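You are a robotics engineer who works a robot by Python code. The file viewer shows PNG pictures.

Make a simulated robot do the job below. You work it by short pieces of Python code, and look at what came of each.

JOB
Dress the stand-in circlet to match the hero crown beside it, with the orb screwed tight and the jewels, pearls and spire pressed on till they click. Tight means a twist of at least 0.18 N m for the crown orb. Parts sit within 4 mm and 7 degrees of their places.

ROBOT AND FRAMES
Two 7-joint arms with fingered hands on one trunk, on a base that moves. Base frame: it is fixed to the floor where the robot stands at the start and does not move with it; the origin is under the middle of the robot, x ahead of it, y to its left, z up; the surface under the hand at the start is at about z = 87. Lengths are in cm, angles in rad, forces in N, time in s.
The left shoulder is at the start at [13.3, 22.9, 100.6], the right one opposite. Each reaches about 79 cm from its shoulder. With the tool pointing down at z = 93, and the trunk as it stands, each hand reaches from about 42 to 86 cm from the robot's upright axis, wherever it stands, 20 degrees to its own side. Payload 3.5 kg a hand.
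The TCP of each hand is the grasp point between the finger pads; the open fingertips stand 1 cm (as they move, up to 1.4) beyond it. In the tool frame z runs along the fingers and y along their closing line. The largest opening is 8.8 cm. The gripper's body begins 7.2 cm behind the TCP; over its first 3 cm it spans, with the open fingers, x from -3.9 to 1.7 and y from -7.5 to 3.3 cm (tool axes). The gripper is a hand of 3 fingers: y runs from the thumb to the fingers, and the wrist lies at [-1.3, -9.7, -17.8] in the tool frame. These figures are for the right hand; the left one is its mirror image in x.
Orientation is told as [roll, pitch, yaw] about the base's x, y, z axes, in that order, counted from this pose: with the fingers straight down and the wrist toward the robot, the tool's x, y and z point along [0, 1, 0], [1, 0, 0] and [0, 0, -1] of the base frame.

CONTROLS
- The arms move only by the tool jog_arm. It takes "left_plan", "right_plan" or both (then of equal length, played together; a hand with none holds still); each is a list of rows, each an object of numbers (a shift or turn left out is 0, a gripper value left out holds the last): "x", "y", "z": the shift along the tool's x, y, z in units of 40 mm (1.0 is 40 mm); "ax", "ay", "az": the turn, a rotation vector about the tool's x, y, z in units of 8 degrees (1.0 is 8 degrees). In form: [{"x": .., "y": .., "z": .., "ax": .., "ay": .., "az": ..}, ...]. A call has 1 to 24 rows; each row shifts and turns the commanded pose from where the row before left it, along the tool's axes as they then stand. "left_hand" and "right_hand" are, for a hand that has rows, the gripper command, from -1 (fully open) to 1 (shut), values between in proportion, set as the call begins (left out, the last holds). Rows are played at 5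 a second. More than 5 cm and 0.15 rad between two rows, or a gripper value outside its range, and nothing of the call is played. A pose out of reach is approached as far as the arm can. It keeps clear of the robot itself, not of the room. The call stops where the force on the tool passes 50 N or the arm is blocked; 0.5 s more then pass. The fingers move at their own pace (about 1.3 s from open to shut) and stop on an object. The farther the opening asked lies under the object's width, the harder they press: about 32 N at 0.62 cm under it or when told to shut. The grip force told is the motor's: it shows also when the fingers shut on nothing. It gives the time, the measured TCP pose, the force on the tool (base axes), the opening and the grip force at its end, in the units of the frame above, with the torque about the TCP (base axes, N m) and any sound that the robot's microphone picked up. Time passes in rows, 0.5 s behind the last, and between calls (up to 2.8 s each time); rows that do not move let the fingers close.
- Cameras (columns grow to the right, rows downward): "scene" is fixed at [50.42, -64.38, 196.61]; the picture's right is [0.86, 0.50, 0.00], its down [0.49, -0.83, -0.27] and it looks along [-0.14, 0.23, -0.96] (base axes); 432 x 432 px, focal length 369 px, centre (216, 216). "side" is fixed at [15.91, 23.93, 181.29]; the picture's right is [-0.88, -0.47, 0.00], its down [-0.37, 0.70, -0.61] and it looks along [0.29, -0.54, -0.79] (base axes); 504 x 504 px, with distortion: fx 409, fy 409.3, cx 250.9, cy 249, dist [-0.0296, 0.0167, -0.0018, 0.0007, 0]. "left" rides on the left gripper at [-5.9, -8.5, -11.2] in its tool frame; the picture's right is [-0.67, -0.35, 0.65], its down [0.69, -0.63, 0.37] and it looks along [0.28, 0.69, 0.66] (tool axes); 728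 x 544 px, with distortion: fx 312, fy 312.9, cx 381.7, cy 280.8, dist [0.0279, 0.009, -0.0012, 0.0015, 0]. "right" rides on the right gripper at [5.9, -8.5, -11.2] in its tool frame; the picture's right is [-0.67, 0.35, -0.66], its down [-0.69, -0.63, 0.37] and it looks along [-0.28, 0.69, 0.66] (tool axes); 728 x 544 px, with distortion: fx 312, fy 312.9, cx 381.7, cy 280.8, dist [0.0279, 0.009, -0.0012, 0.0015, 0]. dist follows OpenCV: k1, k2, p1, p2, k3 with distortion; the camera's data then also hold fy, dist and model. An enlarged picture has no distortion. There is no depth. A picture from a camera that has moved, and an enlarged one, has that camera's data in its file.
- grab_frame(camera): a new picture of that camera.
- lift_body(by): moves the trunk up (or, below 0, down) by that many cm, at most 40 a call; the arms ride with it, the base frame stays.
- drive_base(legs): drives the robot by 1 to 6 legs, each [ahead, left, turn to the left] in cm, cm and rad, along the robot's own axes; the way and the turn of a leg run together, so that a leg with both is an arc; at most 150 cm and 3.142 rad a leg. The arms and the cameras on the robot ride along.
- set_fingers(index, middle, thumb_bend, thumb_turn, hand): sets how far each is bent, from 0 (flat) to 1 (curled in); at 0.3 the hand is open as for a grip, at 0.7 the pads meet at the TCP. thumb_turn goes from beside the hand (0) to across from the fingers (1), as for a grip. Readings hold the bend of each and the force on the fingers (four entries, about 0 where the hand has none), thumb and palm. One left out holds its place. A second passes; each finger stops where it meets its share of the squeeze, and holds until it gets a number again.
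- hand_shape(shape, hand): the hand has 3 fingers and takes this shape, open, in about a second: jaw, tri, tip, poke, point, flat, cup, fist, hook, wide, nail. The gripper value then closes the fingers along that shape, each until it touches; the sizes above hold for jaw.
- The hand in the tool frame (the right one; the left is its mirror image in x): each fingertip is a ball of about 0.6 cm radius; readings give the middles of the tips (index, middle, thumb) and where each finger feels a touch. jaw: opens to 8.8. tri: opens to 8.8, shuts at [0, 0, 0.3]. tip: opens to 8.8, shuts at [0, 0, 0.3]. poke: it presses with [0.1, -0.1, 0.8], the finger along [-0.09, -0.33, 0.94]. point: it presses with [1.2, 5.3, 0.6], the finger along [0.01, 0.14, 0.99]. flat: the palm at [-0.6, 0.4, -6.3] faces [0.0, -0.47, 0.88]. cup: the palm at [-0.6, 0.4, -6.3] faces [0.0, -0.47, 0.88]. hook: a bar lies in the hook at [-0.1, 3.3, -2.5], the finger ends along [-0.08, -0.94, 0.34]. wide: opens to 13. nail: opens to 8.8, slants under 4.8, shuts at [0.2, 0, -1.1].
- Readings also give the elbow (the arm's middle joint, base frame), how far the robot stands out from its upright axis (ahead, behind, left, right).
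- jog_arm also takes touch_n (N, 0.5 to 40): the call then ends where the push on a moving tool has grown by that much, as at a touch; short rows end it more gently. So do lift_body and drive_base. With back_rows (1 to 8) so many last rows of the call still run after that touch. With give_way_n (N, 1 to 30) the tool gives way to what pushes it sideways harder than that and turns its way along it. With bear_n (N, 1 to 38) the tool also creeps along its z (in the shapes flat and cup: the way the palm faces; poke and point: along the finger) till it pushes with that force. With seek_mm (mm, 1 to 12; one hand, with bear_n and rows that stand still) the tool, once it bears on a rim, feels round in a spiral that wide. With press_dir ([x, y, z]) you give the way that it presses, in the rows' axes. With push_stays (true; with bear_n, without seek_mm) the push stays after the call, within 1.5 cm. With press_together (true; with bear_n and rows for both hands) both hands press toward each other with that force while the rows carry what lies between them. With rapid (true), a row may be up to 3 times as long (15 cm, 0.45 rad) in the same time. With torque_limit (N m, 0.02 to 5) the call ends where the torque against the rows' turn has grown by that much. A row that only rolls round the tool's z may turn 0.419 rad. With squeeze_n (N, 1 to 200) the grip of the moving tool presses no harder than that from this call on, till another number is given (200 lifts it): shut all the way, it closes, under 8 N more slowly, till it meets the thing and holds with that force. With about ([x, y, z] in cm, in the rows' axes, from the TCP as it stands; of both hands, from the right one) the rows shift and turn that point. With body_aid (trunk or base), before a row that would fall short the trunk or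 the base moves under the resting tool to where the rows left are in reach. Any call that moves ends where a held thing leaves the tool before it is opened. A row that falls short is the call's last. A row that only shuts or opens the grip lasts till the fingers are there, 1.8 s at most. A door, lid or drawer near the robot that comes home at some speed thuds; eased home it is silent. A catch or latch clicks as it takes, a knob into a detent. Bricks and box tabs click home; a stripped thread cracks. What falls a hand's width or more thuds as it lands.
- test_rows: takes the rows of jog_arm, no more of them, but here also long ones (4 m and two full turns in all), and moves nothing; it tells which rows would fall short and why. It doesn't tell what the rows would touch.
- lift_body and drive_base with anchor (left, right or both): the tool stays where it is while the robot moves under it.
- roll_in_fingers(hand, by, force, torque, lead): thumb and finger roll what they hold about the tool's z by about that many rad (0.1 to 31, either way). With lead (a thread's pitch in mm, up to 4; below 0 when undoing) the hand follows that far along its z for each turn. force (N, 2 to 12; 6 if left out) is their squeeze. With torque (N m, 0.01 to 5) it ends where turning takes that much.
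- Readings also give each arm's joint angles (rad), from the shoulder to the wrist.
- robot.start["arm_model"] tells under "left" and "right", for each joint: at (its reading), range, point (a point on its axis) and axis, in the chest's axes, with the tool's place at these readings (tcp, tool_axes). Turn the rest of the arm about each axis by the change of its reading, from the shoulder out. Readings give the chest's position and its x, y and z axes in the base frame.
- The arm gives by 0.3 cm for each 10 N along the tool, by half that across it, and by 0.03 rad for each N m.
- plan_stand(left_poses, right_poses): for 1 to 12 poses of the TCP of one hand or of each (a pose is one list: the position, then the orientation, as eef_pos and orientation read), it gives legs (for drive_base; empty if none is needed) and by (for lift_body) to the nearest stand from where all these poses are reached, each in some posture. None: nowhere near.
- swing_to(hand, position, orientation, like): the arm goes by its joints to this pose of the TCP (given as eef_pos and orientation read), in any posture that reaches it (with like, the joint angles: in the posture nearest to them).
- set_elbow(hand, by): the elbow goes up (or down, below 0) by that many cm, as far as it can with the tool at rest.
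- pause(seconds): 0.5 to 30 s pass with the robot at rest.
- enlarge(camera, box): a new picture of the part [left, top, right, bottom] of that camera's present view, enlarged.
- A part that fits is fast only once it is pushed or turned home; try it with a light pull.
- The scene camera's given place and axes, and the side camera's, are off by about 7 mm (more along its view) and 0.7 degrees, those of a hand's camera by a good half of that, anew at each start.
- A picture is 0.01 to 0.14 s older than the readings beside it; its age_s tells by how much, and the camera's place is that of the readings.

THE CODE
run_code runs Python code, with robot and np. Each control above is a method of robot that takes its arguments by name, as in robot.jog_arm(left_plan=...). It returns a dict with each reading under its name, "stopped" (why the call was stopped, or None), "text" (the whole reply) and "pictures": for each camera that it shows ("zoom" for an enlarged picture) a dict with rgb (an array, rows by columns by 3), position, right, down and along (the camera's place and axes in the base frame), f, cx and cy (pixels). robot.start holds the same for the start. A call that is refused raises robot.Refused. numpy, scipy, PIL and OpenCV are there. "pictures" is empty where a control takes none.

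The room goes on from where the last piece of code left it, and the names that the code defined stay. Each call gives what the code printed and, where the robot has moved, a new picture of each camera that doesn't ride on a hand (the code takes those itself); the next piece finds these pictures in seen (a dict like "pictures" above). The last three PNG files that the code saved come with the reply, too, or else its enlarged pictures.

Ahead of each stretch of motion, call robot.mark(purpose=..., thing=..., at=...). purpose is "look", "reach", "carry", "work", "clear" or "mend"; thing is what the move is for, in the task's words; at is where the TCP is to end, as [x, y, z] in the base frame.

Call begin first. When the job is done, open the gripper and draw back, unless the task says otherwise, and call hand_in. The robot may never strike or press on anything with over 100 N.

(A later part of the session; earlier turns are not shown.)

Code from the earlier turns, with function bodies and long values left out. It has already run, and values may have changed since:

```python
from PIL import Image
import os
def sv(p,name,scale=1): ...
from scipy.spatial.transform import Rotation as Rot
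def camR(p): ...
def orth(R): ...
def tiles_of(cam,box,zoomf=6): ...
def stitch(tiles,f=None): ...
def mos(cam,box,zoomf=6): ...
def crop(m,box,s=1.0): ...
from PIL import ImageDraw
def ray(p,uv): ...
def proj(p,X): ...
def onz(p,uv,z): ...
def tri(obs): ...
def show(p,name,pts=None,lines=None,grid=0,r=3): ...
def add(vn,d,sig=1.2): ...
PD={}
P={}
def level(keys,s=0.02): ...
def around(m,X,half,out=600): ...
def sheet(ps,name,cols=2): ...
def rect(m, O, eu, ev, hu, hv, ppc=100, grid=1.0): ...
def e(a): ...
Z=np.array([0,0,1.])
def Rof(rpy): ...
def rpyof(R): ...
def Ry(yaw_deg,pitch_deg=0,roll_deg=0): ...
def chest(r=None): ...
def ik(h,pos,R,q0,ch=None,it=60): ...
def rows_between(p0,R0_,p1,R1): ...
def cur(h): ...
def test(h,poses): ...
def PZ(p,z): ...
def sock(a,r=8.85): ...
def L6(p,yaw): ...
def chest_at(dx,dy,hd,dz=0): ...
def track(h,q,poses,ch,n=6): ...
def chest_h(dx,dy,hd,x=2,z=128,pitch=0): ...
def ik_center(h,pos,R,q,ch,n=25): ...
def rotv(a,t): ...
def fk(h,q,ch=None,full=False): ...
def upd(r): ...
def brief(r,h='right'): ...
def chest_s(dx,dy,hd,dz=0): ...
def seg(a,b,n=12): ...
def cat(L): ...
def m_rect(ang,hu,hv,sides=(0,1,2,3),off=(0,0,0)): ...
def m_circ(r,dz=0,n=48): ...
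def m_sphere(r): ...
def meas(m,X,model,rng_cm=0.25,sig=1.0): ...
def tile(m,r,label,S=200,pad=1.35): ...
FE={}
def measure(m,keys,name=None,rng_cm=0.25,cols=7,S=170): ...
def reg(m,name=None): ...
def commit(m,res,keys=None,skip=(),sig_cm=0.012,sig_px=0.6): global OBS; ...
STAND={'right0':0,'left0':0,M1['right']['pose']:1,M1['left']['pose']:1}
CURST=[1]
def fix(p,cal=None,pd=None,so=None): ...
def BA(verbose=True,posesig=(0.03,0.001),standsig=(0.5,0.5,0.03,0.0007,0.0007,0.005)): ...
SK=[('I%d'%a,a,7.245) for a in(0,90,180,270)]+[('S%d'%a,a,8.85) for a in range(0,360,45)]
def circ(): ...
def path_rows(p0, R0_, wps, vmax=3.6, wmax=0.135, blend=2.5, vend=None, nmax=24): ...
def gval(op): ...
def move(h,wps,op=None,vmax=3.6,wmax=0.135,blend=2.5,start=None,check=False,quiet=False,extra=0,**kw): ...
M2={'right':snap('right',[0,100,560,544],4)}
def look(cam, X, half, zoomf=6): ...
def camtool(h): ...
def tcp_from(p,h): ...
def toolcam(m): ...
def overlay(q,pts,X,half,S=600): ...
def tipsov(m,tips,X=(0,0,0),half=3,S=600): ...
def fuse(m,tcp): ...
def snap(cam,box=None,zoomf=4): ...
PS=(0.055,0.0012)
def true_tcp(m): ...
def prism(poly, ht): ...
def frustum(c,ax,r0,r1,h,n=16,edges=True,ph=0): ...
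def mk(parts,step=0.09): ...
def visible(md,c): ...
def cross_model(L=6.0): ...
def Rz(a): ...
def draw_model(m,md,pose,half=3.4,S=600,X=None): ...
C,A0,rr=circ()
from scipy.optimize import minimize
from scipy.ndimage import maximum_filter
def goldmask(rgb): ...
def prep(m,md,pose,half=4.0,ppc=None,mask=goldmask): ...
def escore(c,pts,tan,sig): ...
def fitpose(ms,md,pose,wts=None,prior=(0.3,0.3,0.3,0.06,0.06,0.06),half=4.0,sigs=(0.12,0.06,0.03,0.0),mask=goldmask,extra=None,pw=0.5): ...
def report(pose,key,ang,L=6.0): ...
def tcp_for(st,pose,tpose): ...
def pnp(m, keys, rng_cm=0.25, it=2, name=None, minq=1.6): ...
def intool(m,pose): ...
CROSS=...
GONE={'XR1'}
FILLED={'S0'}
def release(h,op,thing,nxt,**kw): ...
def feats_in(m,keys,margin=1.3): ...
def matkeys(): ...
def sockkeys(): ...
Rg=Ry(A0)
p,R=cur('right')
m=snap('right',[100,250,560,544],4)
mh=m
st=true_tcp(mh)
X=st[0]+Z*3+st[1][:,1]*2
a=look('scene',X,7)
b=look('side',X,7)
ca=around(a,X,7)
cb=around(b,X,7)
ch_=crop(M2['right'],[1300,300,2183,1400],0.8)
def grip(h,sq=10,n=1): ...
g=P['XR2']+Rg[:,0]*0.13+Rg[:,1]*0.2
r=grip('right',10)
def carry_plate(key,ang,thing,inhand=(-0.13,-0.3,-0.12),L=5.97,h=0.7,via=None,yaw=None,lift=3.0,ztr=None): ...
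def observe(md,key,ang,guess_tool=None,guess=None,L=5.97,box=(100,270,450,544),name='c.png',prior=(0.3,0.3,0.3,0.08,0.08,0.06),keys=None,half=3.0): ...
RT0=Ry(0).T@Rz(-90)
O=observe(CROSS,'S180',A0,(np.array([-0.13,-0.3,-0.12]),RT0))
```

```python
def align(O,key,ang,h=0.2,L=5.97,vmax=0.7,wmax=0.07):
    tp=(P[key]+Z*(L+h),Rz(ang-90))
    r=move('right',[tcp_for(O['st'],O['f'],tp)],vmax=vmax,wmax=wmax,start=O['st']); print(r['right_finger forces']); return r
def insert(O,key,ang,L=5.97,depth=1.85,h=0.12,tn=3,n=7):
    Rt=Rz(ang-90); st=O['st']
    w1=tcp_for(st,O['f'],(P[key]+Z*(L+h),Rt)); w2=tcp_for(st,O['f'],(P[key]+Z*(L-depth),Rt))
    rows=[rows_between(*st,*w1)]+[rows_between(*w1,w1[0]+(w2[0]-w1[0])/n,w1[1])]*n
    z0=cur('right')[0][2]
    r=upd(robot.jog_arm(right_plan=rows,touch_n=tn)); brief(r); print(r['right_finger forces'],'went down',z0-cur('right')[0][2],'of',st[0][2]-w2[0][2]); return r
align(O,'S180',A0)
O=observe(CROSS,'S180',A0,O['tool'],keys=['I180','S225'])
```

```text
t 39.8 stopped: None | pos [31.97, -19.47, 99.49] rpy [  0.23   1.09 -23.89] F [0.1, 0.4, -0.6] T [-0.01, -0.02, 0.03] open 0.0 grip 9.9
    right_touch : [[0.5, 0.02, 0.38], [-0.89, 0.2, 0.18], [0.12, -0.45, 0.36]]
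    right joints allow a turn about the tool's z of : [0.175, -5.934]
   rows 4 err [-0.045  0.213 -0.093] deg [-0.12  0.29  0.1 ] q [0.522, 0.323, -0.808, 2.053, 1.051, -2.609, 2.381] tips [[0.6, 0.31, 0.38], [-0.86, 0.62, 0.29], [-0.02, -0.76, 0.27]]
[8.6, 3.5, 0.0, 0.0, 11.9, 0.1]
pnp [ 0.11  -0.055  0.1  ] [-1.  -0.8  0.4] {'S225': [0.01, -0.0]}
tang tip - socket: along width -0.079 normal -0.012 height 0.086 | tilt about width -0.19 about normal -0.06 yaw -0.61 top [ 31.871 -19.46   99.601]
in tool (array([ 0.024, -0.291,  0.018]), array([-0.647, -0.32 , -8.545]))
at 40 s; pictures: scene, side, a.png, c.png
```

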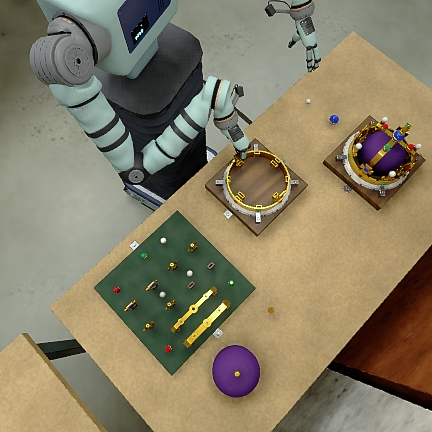

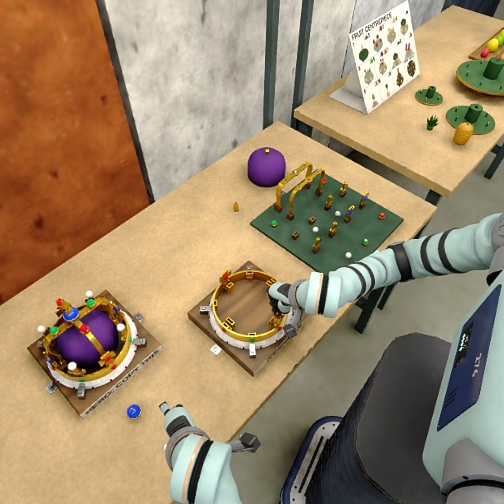

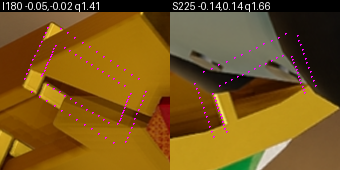

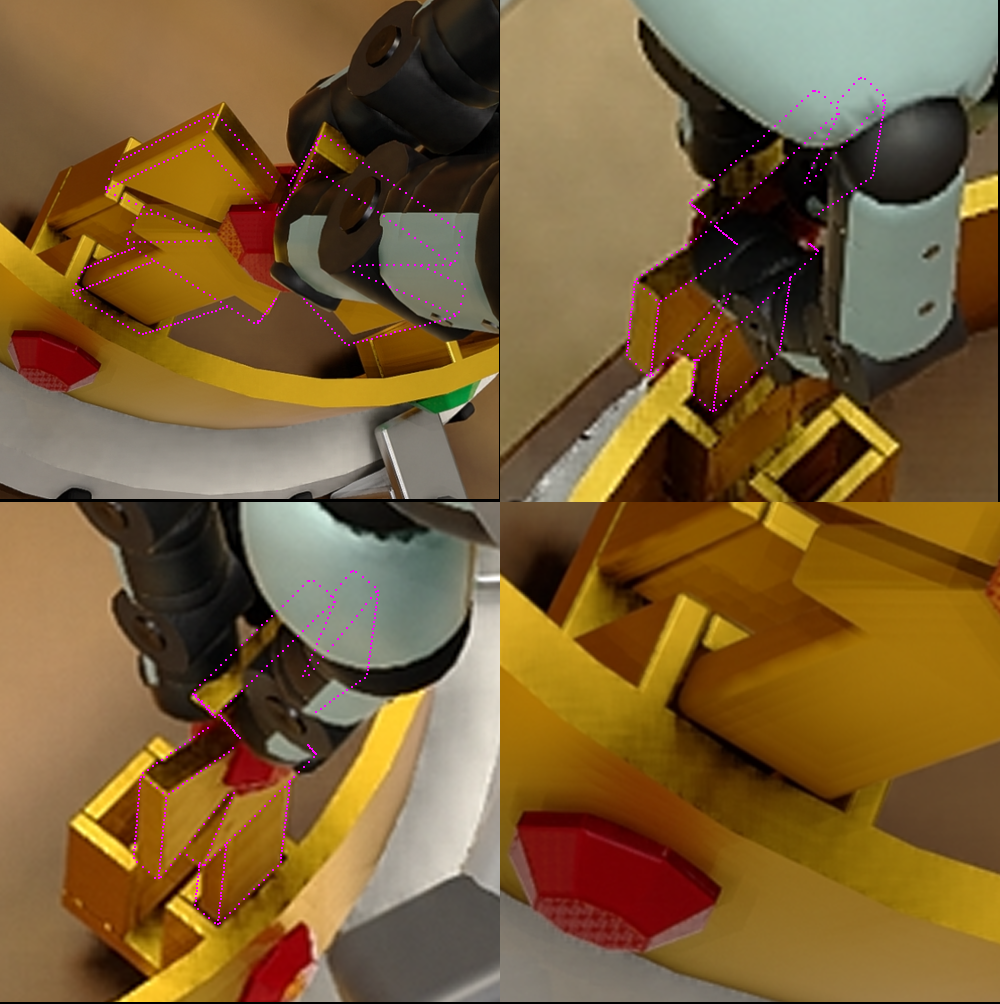

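```python
def circ_model():
    pts=[];tan=[]
    for k,a,r_ in SK:
        pts.append(FE[k][0]+P[k]);tan.append(FE[k][1])
    for r_ in (9.06,9.45):
        p_,t_=m_circ(r_,0,288); pts.append(p_+C);tan.append(t_)
    return np.concatenate(pts),np.concatenate(tan)
def pnp_edges(m,pts,tan,sigs=(0.1,0.04,0.015,0.0),name=None,mask=goldmask,ps=None):
    STAND.setdefault(m['pose'],CURST[0]); PD[m['pose']]=np.zeros(6); q=fix(m); H,W=m['rgb'].shape[:2]
    uv=proj(q,pts); ok=(uv[:,0]>10)&(uv[:,0]<W-10)&(uv[:,1]>10)&(uv[:,1]<H-10)&((pts-q['position'])@q['along']>3); pts=pts[ok];tan=tan[ok]
    d=np.median((pts-q['position'])@q['along']); s=min(1,50/(q['f']/d)); c=crop(m,[0,0,W,H],s); c['ppc']=c['f']/d
    c['im']=np.sqrt(c['rgb'].astype(np.float32)+10); c['g']={}; c['mask']=maximum_filter(mask(c['rgb']),5).astype(np.float32) if mask else 1.0
    ps=ps or PS; sg=np.array([ps[0]]*3+[ps[1]]*3); x=np.zeros(6)
    for sig in sigs:
        def f(x):
            q=fix(m,None,x*sg); c['position']=q['position']; c['R']=camR(q); return -escore(c,pts,tan,sig)*(1+sig*25)+0.5*x@x
        s_=minimize(f,x,method='Nelder-Mead',options=dict(initial_simplex=x+np.vstack([np.zeros(6),np.eye(6)*(0.3+sig*10)]),xatol=0.02,fatol=0.02,maxfev=600)); x=s_.x
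    PD[m['pose']]=x*sg; print('pnp',(x*sg)[:3],(x*sg*1000)[3:].round(1),'n',len(pts),'score %.0f'%-s_.fun)
    if name:
        q=fix(m); s=800/W; cc=crop(q,[0,0,W,H],s); im=Image.fromarray(cc['rgb']); dr=ImageDraw.Draw(im)
        for u,v in proj(cc,pts): dr.point([(u,v),(u+1,v),(u,v+1)],fill=(255,0,255))
        im.save(name)
def refit(O,md,key,ang,guess_tool,L=5.97,prior=(0.3,0.3,0.3,0.08,0.08,0.06),half=3.0,name='c.png',views='mab'):
    m=O['m']; st=true_tcp(m); guess=(st[0]+st[1]@guess_tool[0],st[1]@guess_tool[1])
    f=fitpose([O[v] for v in views],md,guess,prior=prior); report(f,key,ang,L); print('in tool',intool(m,f))
    sheet([draw_model(O[v],md,f,half,500) for v in 'mab']+[around(m,P[key],1.5,500)],name)
    O.update(st=st,f=f,tool=(st[1].T@(f[0]-st[0]),st[1].T@f[1])); return O
def observe(md,key,ang,guess_tool,L=5.97,box=(60,250,450,544),**kw):
    m=snap('right',list(box),4); pnp_edges(m,*circ_model(),name='a.png'); st=true_tcp(m)
    X=st[0]+st[1]@(guess_tool[0]+guess_tool[1]@md['pts'].mean(0))
    return refit(dict(m=m,a=look('scene',X,4),b=look('side',X,4)),md,key,ang,guess_tool,L,**kw)
pnp_edges(O['m'],*circ_model(),name='a.png')
O=refit(O,CROSS,'S180',A0,O['tool'])
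```

```text
pnp [-0.052 -0.011  0.037] [-0.4 -0.1  1.1] n 719 score 281
tang tip - socket: along width -0.059 normal -0.009 height -0.013 | tilt about width -0.34 about normal 0.01 yaw -0.69 top [ 31.88  -19.492  99.502]
in tool (array([ 0.015, -0.096,  0.041]), array([-0.55 , -0.272, -8.427]))
at 40 s; pictures: a.png, c.png
```

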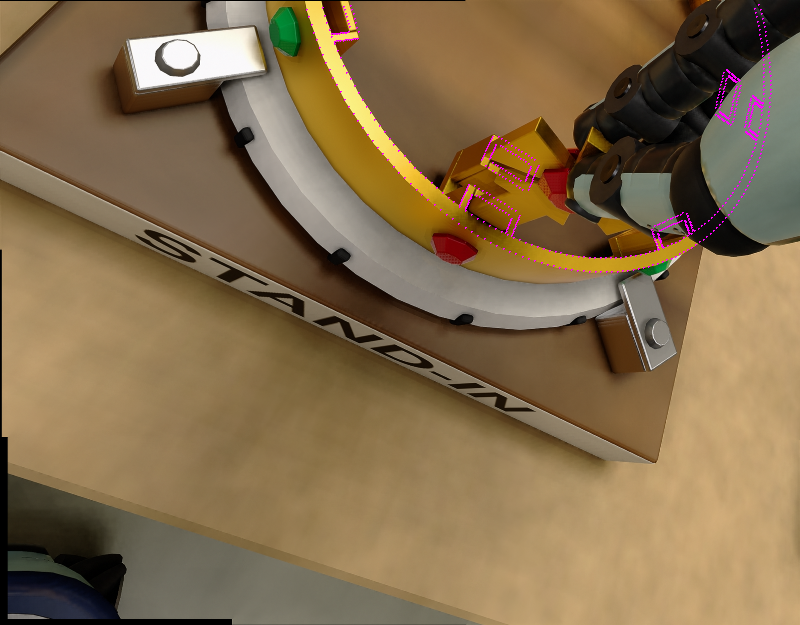

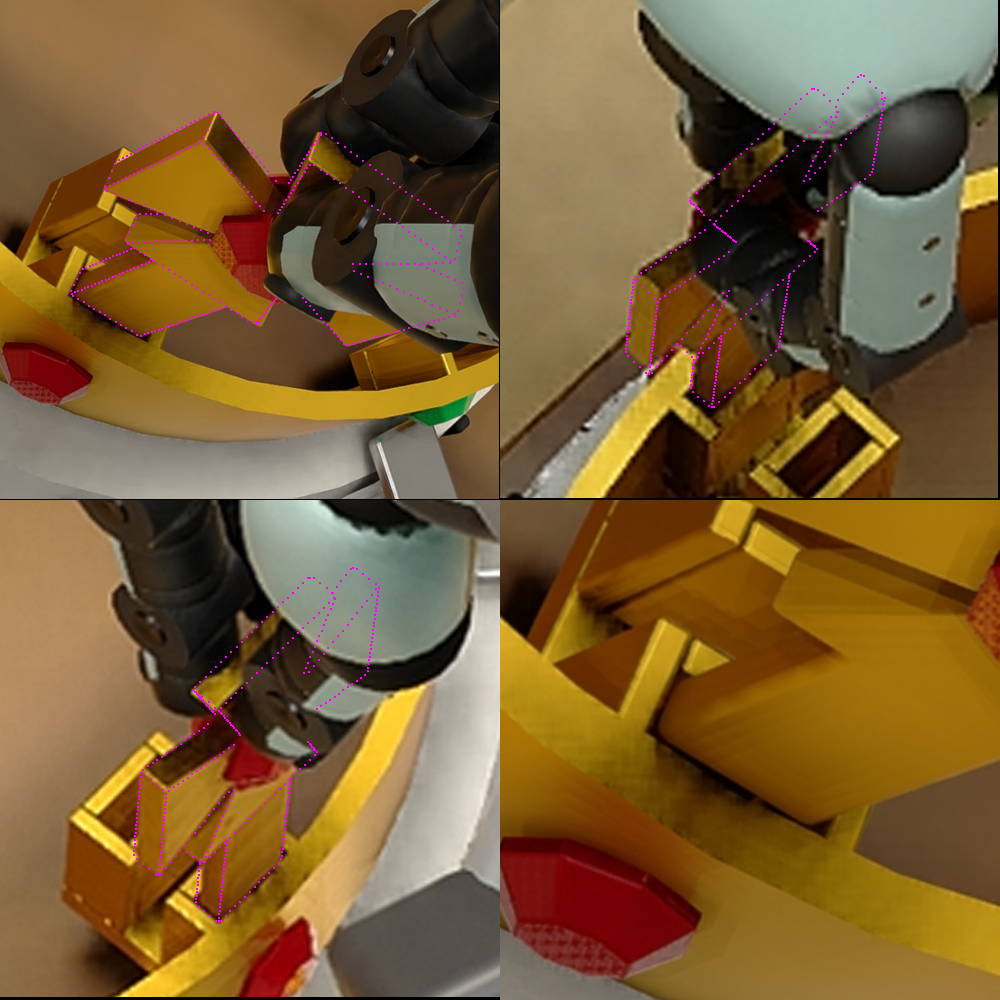

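```python
insert(O,'S180',A0,h=-0.1,depth=1.8)
def seated(md,key,ang,L=5.97,depth=1.75,name='b.png'):
    X=P[key]+Z*2; a=look('scene',X,4); b=look('side',X,4)
    f=fitpose([a,b],md,(P[key]+Z*(L-depth),Rz(ang-90)),prior=(0.3,0.3,0.5,0.06,0.06,0.06)); report(f,key,ang,L)
    sheet([draw_model(v,md,f,3.2,450) for v in (a,b)],name); return f
f=seated(CROSS,'S180',A0)
```

```text
t 41.7 stopped: None | pos [31.99, -19.65, 97.71] rpy [  0.52   0.69 -23.38] F [-0.3, 0.5, -0.3] T [-0.01, 0.03, -0.03] open 0.0 grip 10.0
    right_touch : [[0.42, -0.01, 0.35], [-0.91, 0.18, 0.21], [0.13, -0.39, 0.3]]
    right joints allow a turn about the tool's z of : [0.524, -5.934]
[8.5, 3.4, 0.0, 0.0, 11.9, 0.0] went down 1.7800000000000011 of 1.7861409735131417
tang tip - socket: along width 0.023 normal 0.098 height -1.698 | tilt about width 0.58 about normal -0.35 yaw -0.75 top [ 31.88  -19.538  97.816]
at 42 s; pictures: scene, side, b.png
```

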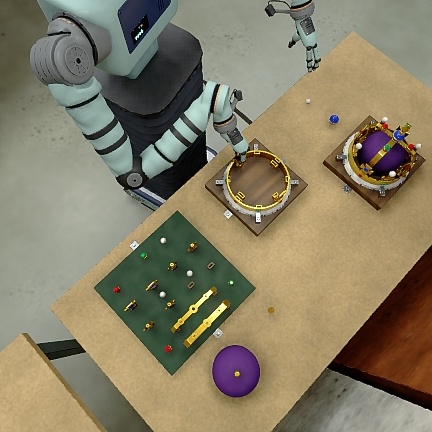

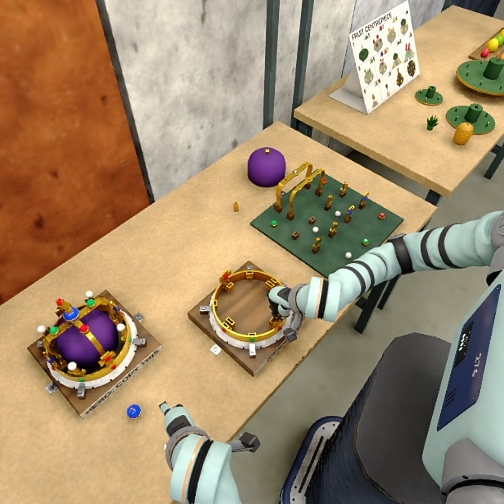

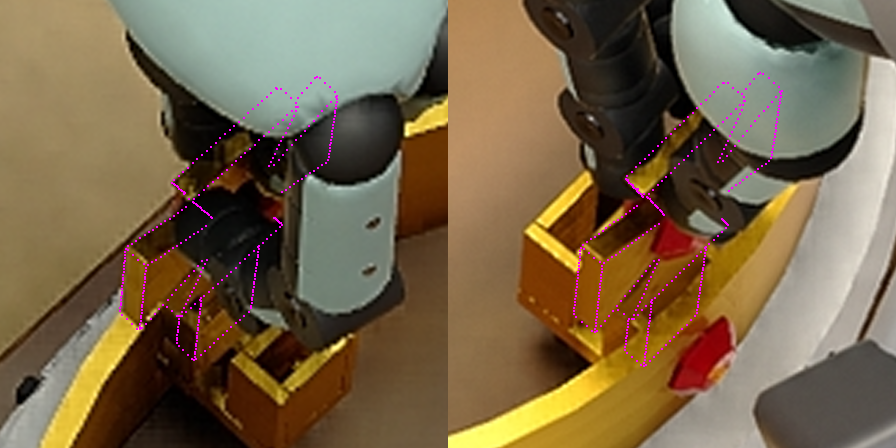

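```python
FILLED.add('S180')
def hover_plate(key,thing,dx=0.2,dy=0.2,dz=2.9,rise=3.5,ztr=101.5,op=None):
    global mh
    Rg=Ry(A0); g=P[key]+Rg[:,0]*dx+Rg[:,1]*dy; p,R=cur('right')
    robot.mark(purpose='reach',thing=thing,at=[float(v) for v in g])
    d=(g-p)*[1,1,0]; d/=np.linalg.norm(d)
    r=move('right',[(p+Z*rise,R),(PZ(g-d*4,ztr),Rg),(PZ(g,g[2]+dz+2.2),Rg),(g+Z*dz,Rg)],check=True,op=op)
    mh=snap('right',[60,200,560,544],4)
    res,T=measure(mh,feats_in(mh,matkeys()),'a.png',0.3); sv(mh,'c.png',0.45); return res
r=release('right',2.0,'red cross',3); print(r['right_opening'])
res=hover_plate('XB1','blue cross')
f=seated(CROSS,'S180',A0); f=seated(CROSS,'S0',A0,name=None or 'd.png'); os.remove('d.png')
```

```text
1.92
t 47.9 stopped: None | pos [30.1, -64.28, 96.1] rpy [  0.11  -0.29 -14.32] F [0.4, 0.7, -0.3] T [0.03, -0.01, -0.02] open 1.87 grip 0.1
    right joints allow a turn about the tool's z of : [1.745, -0.175]
   rows 17 err [0.2   0.006 0.255] deg [ 0.04 -0.31  0.37] q [-0.211, 1.344, -0.133, 1.745, 1.127, -0.801, 0.812] tips [[0.48, 1.62, 0.35], [-0.88, 1.57, 0.41], [0.03, -1.59, 0.25]]
tang tip - socket: along width 0.023 normal 0.019 height -1.721 | tilt about width 0.18 about normal 0.15 yaw 1.29 top [ 31.831 -19.579  97.794]
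tang tip - socket: along width -0.001 normal -0.013 height -1.734 | tilt about width 0.07 about normal -0.01 yaw -0.42 top [ 48.839 -23.998  97.781]
at 48 s; pictures: scene, side, a.png, c.png, b.png
```

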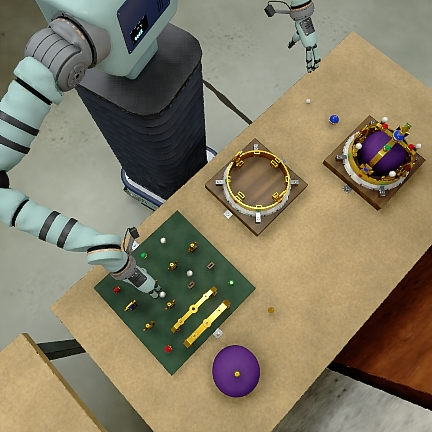

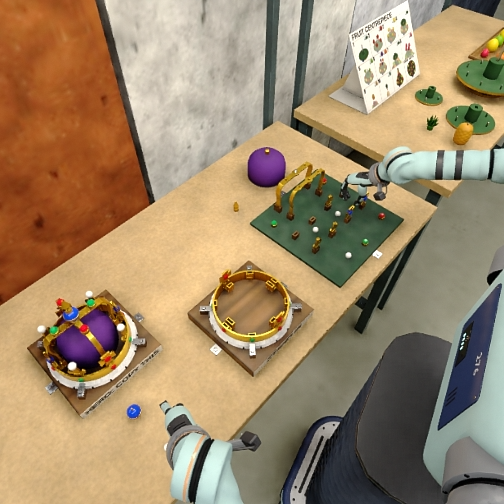

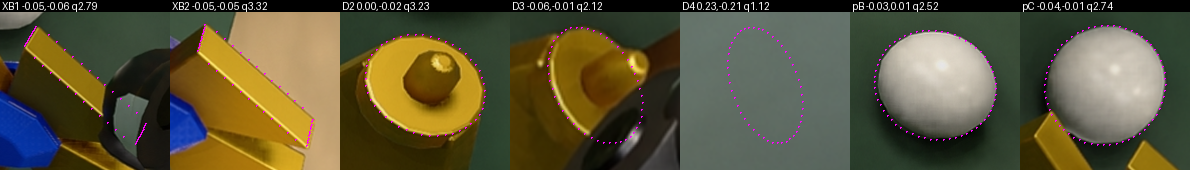

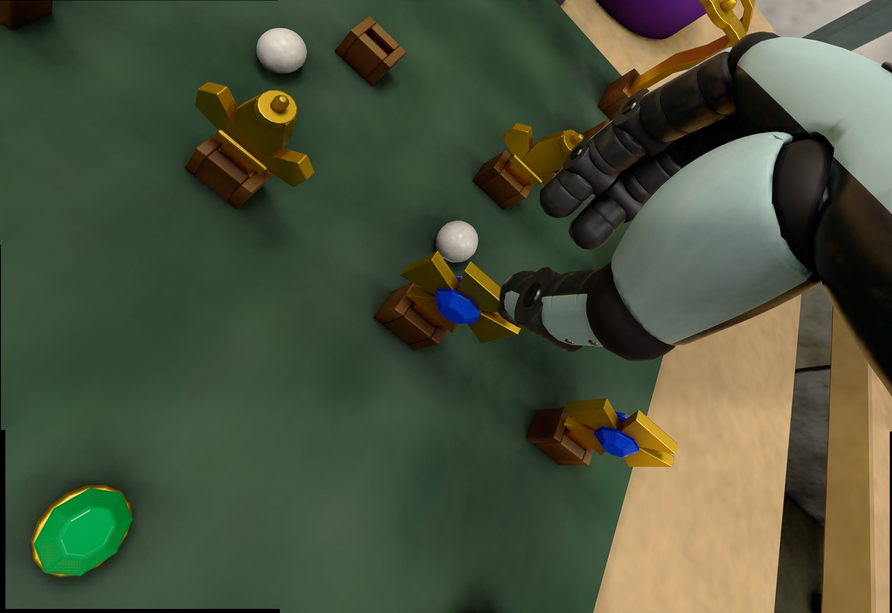

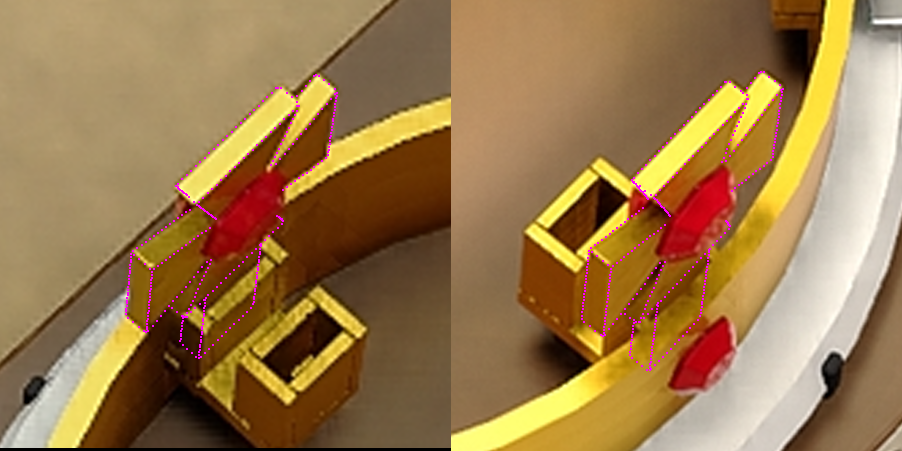

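```python
commit(mh,res,skip=['D4']); sd=BA(posesig=PS,verbose=False); C,A0,rr=circ()
def take_plate(key,dz=-0.12,dx=0.2,dy=0.2,sq=10):
    st=true_tcp(mh); Rg=Ry(A0); g=P[key]+Rg[:,0]*dx+Rg[:,1]*dy+Z*dz
    r=move('right',[(g+Z*1.7,Rg),(g,Rg)],vmax=1.3,start=st,touch_n=6)
    assert not r['stopped']
    r=grip('right',sq); GONE.add(key)
    assert r['right_gripper_force']>5 and len(r['right_touch'])>=2
    return r
take_plate('XB1')
tg=carry_plate('S90',A0+90,'blue cross',inhand=(-0.15,-0.25,-0.1),ztr=105.3)
O=observe(CROSS,'S90',A0+90,(np.array([-0.15,-0.25,-0.1]),RT0))
```

```text
t 49.6 stopped: None | pos [29.91, -64.09, 92.67] rpy [  0.06   0.29 -14.84] F [0.3, -0.1, 0.2] T [-0.03, 0.01, 0.0] open 1.87 grip 0.1
    right joints allow a turn about the tool's z of : [2.793, -0.175]
   rows 4 err [-0.032  0.187 -0.142] deg [ 0.13  0.26 -0.16] q [-0.176, 1.258, -0.185, 1.691, 1.051, -0.785, 0.799] tips [[0.48, 1.62, 0.35], [-0.88, 1.57, 0.41], [0.03, -1.59, 0.25]]
grip: F [0.07, -0.3, 0.2] [0.2, 0.5, 0.4] open 0.0 grip 7.4 ff [3.3, 4.1, 0.0, 0.0, 7.4, 0.1] touch [[0.26, 0.2, 0.14], [-0.75, 0.27, 0.68], [0.03, -0.18, 0.31]] tips [[0.53, 0.41, 0.2], [-0.97, 0.64, 0.3], [0.03, -0.67, 0.24]] None
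t 58.2 stopped: None | pos [42.52, -13.24, 100.28] rpy [ 0.17  0.11 75.46] F [-0.6, -0.3, -0.8] T [0.01, 0.02, -0.01] open 0.0 grip 8.2
    right_touch : [[0.56, 0.57, 0.36], [-0.81, 0.08, 0.28], [-0.12, -0.06, 0.32]]
    right joints allow a turn about the tool's z of : [2.443, -1.047]
   rows 27 err [ 0.017 -0.225  0.172] deg [-0.07  0.2   0.14] q [0.918, 0.48, -0.813, 1.396, 1.651, -1.335, -0.141] tips [[0.54, 0.44, 0.31], [-0.92, 0.52, 0.35], [0.08, -0.52, 0.23]]
[[0.56, 0.57, 0.36], [-0.81, 0.08, 0.28], [-0.12, -0.06, 0.32]] [6.5, 3.7, 0.0, 0.1, 6.1, 0.0]
pnp [0.144 0.051 0.059] [ 1.4 -0.6  2.2] n 569 score 663
tang tip - socket: along width -0.328 normal -0.970 height 1.086 | tilt about width -12.46 about normal 8.36 yaw -20.14 top [ 43.336 -13.35  100.393]
in tool (array([-0.63 ,  0.087, -0.036]), array([12.434,  8.133, 20.302]))
at 58 s; pictures: scene, side, a.png, c.png
```

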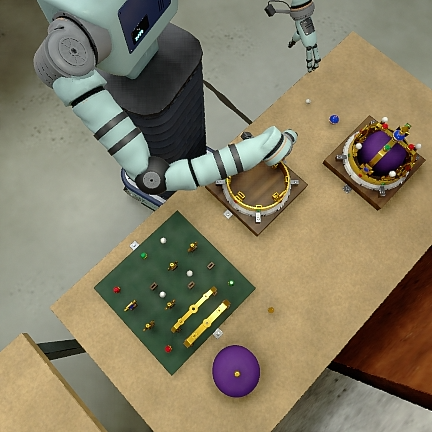

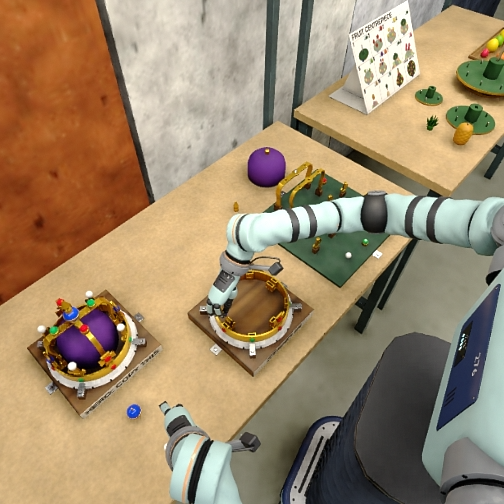

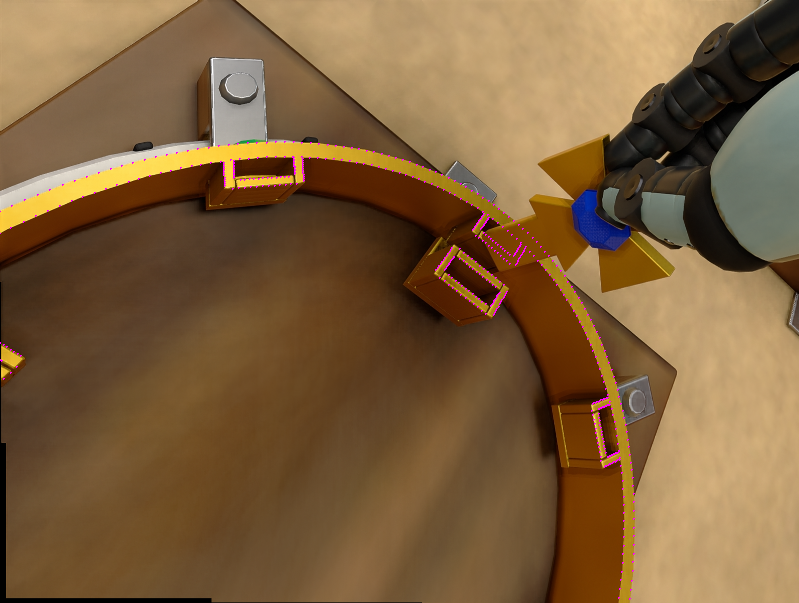

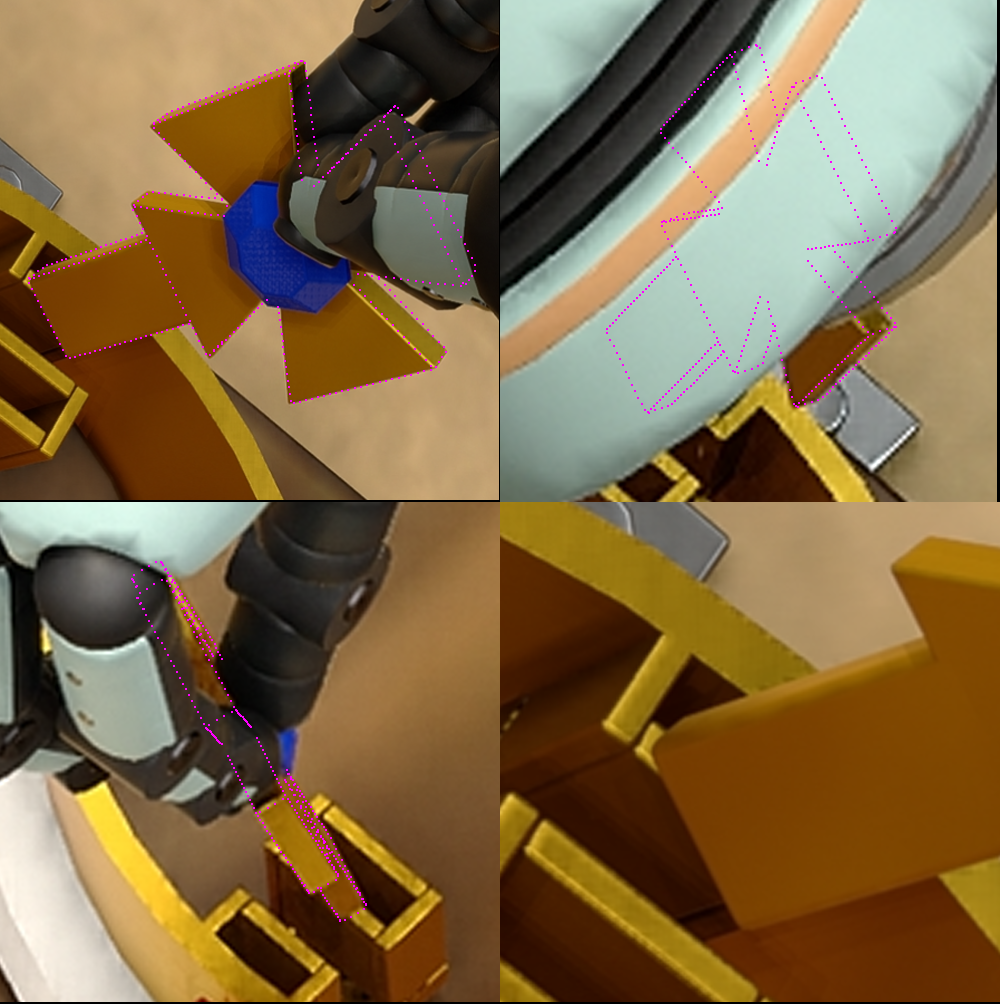

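```python
tp=(P['S90']+Z*(5.97+0.55),Rz(A0)); w=tcp_for(O['st'],O['f'],tp); print(w[0],np.degrees(rpyof(w[1])))
r=move('right',[w],vmax=1.4,wmax=0.08,start=O['st'],check=True); print(r['right_finger forces'])
O=observe(CROSS,'S90',A0+90,O['tool'])
```

```text
[ 41.983 -13.424  99.897] [-10.274 -10.682  96.701]
t 60.3 stopped: None | pos [41.93, -13.45, 99.58] rpy [-10.26 -10.37  96.37] F [-0.1, 0.4, 0.1] T [-0.01, 0.0, -0.02] open 0.0 grip 7.2
    right_touch : [[0.66, 0.54, 0.53], [-0.75, 0.17, 0.29], [-0.08, -0.07, 0.35]]
    right joints allow a turn about the tool's z of : [2.094, -3.491]
   rows 8 err [-0.053 -0.026 -0.317] deg [-0.31 -0.02 -0.33] q [0.803, 0.469, -0.696, 1.382, 1.831, -1.312, -0.74] tips [[0.54, 0.44, 0.31], [-0.92, 0.52, 0.35], [0.08, -0.52, 0.23]]
[6.4, 4.0, 0.0, 0.0, 6.6, 0.0]
pnp [0.093 0.131 0.069] [ 0.8 -1.   1.7] n 530 score 638
tang tip - socket: along width -0.033 normal -0.012 height 0.362 | tilt about width -0.79 about normal 0.47 yaw -0.88 top [ 42.618 -13.232  99.869]
in tool (array([-0.637,  0.043, -0.054]), array([12.883,  8.755, 20.927]))
at 60 s; pictures: scene, side, a.png, c.png
```

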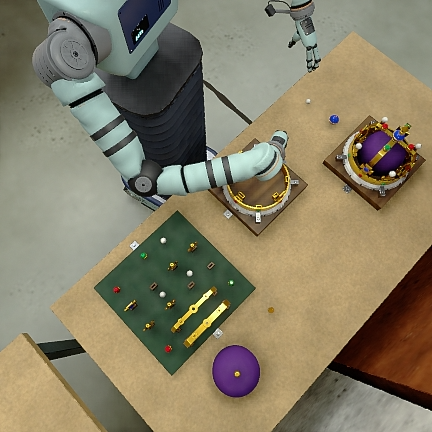

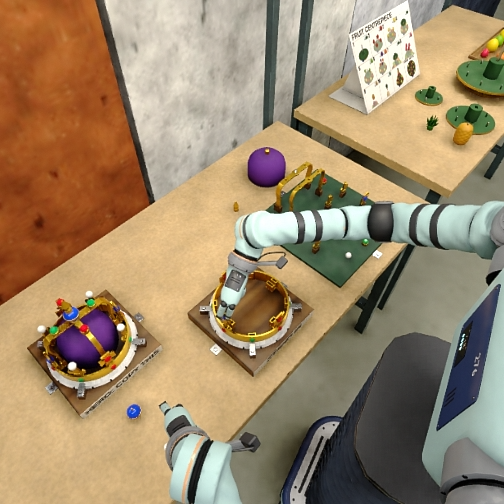

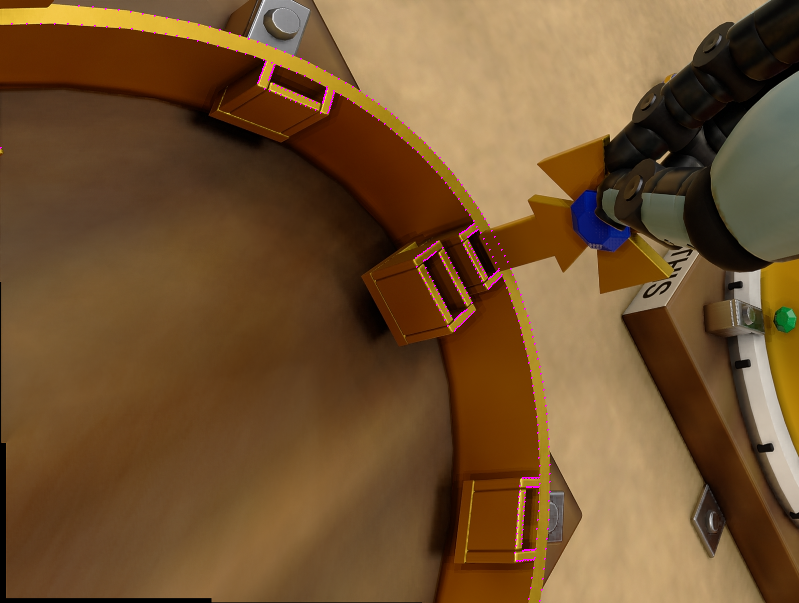

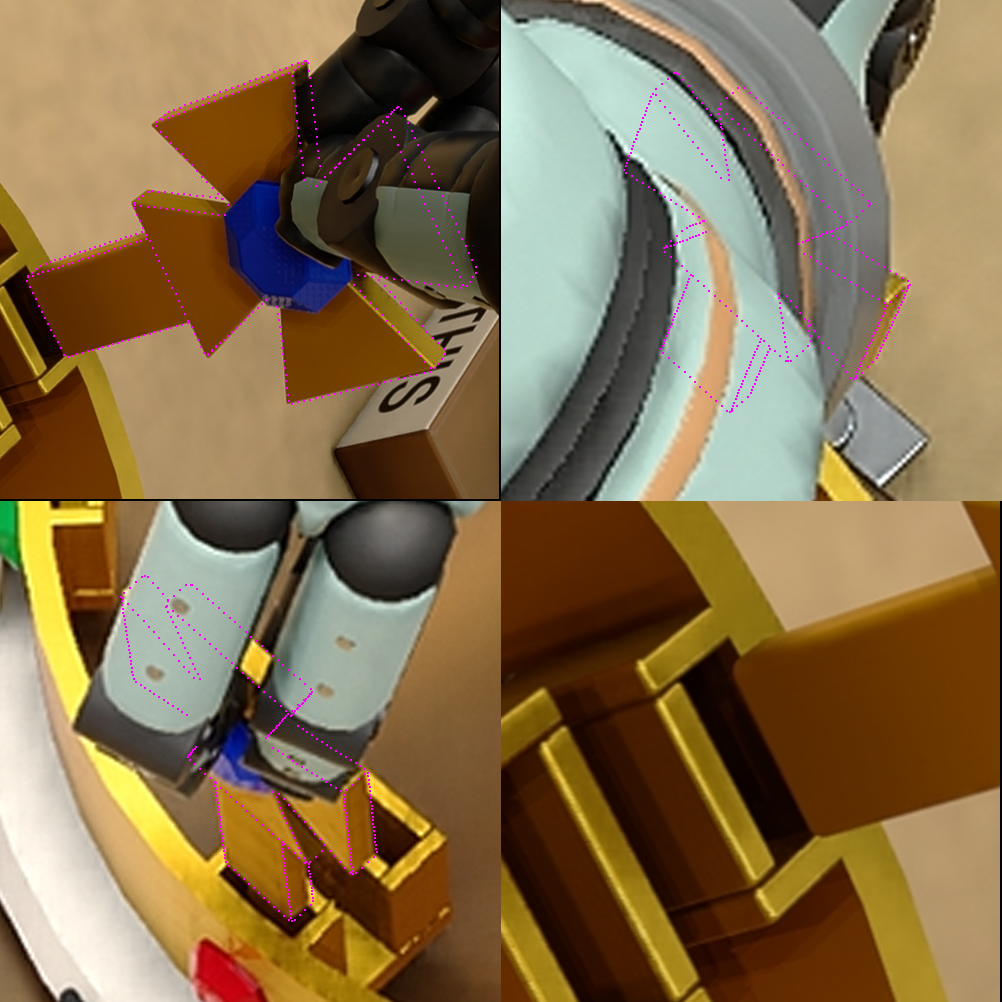

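```python
res,T=measure(O['m'],['I90','S135','S45'],'a.png',0.15); CAND=[(O['m'],res)]
insert(O,'S90',A0+90,h=0.15,depth=1.78)
m=snap('right',[60,250,450,544],4); pnp_edges(m,*circ_model()); 
st=true_tcp(m); X=P['S90']+Z*2
O2=refit(dict(m=m,a=look('scene',X,4),b=look('side',X,4)),CROSS,'S90',A0+90,O['tool'])
```

```text
t 62.2 stopped: None | pos [41.91, -13.27, 97.51] rpy [-10.77 -11.12  97.52] F [0.8, -0.2, 0.1] T [-0.02, 0.03, -0.01] open 0.0 grip 6.7
    right_touch : [[0.52, 0.55, 0.53], [-0.8, 0.06, 0.23], [-0.13, -0.1, 0.39]]
    right joints allow a turn about the tool's z of : [1.92, -3.316]
[6.1, 4.1, 0.1, 0.0, 7.1, 0.1] went down 2.069999999999993 of 2.148806543832947
pnp [ 0.117  0.031 -0.001] [ 0.2 -0.5  0.8] n 519 score 597
tang tip - socket: along width -0.025 normal -0.060 height -1.740 | tilt about width -2.33 about normal 0.35 yaw 0.17 top [ 42.642 -13.122  97.763]
in tool (array([-0.66 ,  0.09 , -0.035]), array([15.421,  9.403, 20.678]))
at 62 s; pictures: scene, side, a.png, c.png
```

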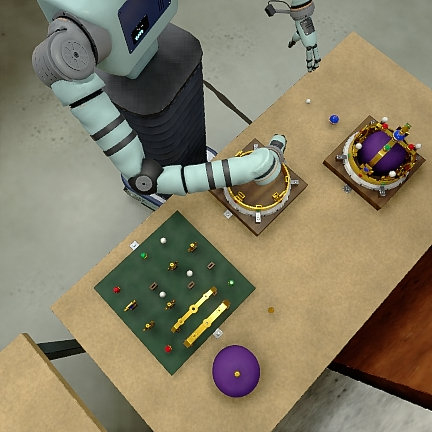

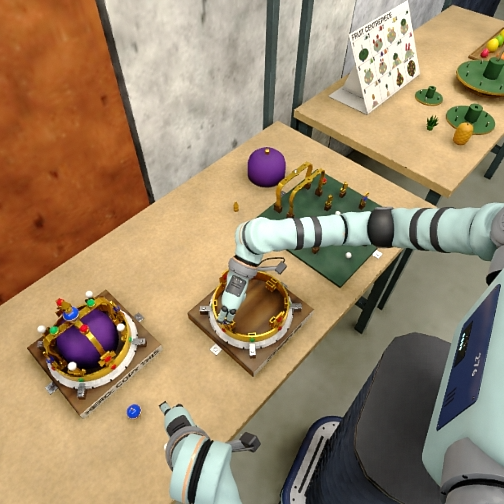

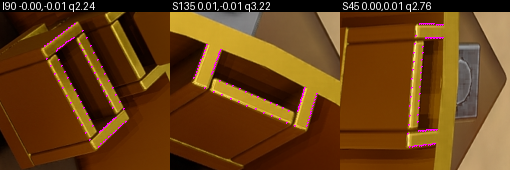

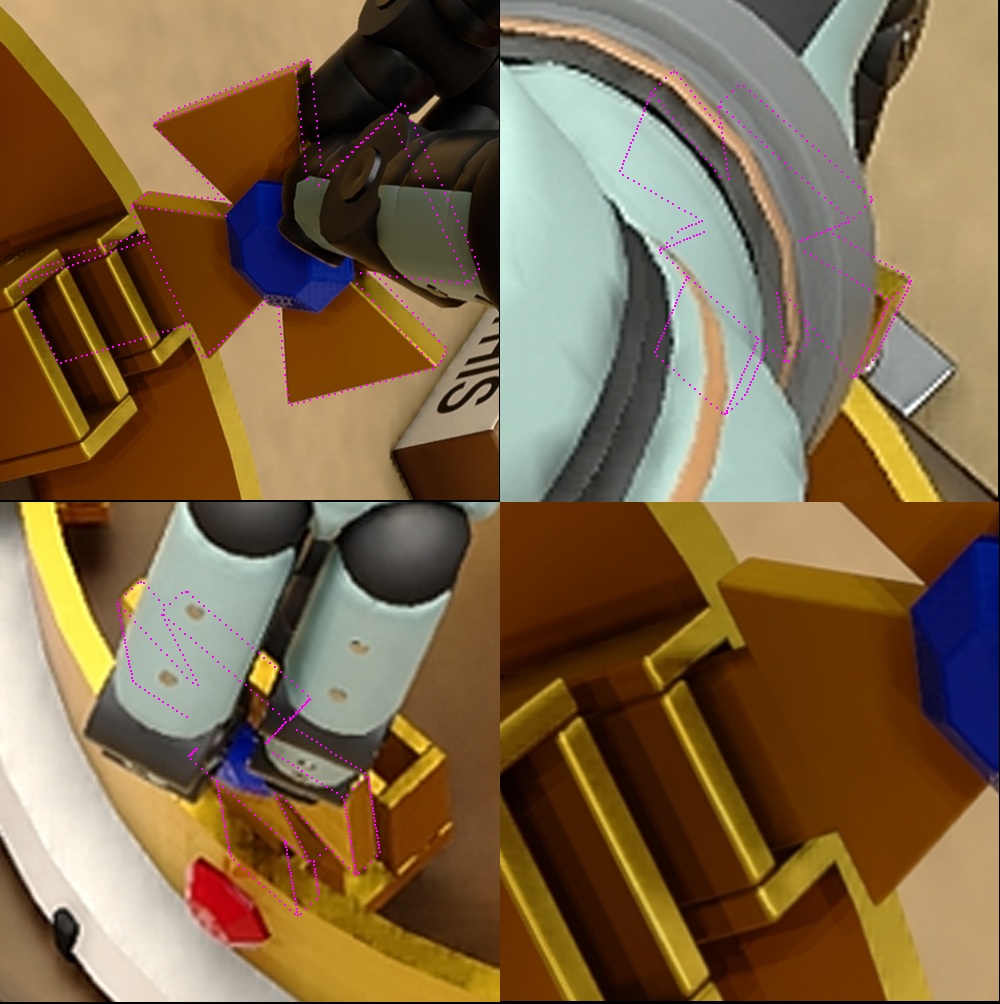

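```python
FILLED.add('S90')
for m_,res_ in CAND: commit(m_,res_)
r=release('right',2.2,'blue cross',3); print(r['right_opening'])
res=hover_plate('XB2','blue cross',ztr=102.5)
sd=BA(posesig=PS); C,A0,rr=circ(); print(C,A0)
f=seated(CROSS,'S90',A0+90)
```

```text
2.31
t 69.0 stopped: None | pos [27.8, -72.04, 95.54] rpy [  0.29  -0.06 -14.73] F [-0.4, 0.0, 0.2] T [0.0, 0.0, -0.02] open 2.29 grip 0.0
    right joints allow a turn about the tool's z of : [2.618, -1.571]
   rows 21 err [-0.114 -0.02  -0.292] deg [ 0.26 -0.13 -0.05] q [-0.272, 1.213, 0.091, 1.51, 1.395, -0.831, 0.33] tips [[0.55, 1.73, 0.3], [-0.86, 1.63, 0.28], [0.02, -1.63, 0.19]]
cost 60.9 dof 321
scene [ 0.384 -0.373 -0.282] [ 9.167 -2.147 -3.738] sd [0.157 0.186 0.221] [1.6 1.4 1.3]
side [-0.095 -0.113  0.732] [ 0.302  0.895 -5.567] sd [0.131 0.171 0.178] [1.1 1.2 1.2]
left [ 0.176 -0.161  0.07 ] [-2.195 -4.705  5.055] sd [0.132 0.129 0.145] [1.9 1.9 1.7]
right [-0.061  0.093 -0.333] [ 3.095 -1.785 -0.417] sd [0.148 0.072 0.123] [1.5 1.6 1.2]
stand 0 [ 0.046 -0.026  0.01 ] [ 0.218 -0.317 -0.434]
right0 [0.006 0.02  0.012] [ 0.8 -0.4 -0.2]
right_110 [-0.033 -0.006 -0.01 ] [-0.9  1.4  0.6]
right_136 [ 0.041  0.02  -0.015] [ 0.2 -0.4 -0.1]
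right_217 [-0.009 -0.015 -0.041] [ 0.2  0.1 -0.3]
right_479 [-0.021 -0.012  0.038] [-0.1 -0.5 -0.2]
right_603 [0.005 0.004 0.018] [ 0.  -0.4  0.5]
[ 40.37  -21.886  93.487] -14.665262172676272
tang tip - socket: along width -0.010 normal -0.086 height -1.722 | tilt about width -3.63 about normal -0.07 yaw -0.73 top [ 42.653 -13.109  97.723]
at 69 s; pictures: scene, side, a.png, c.png, b.png
```

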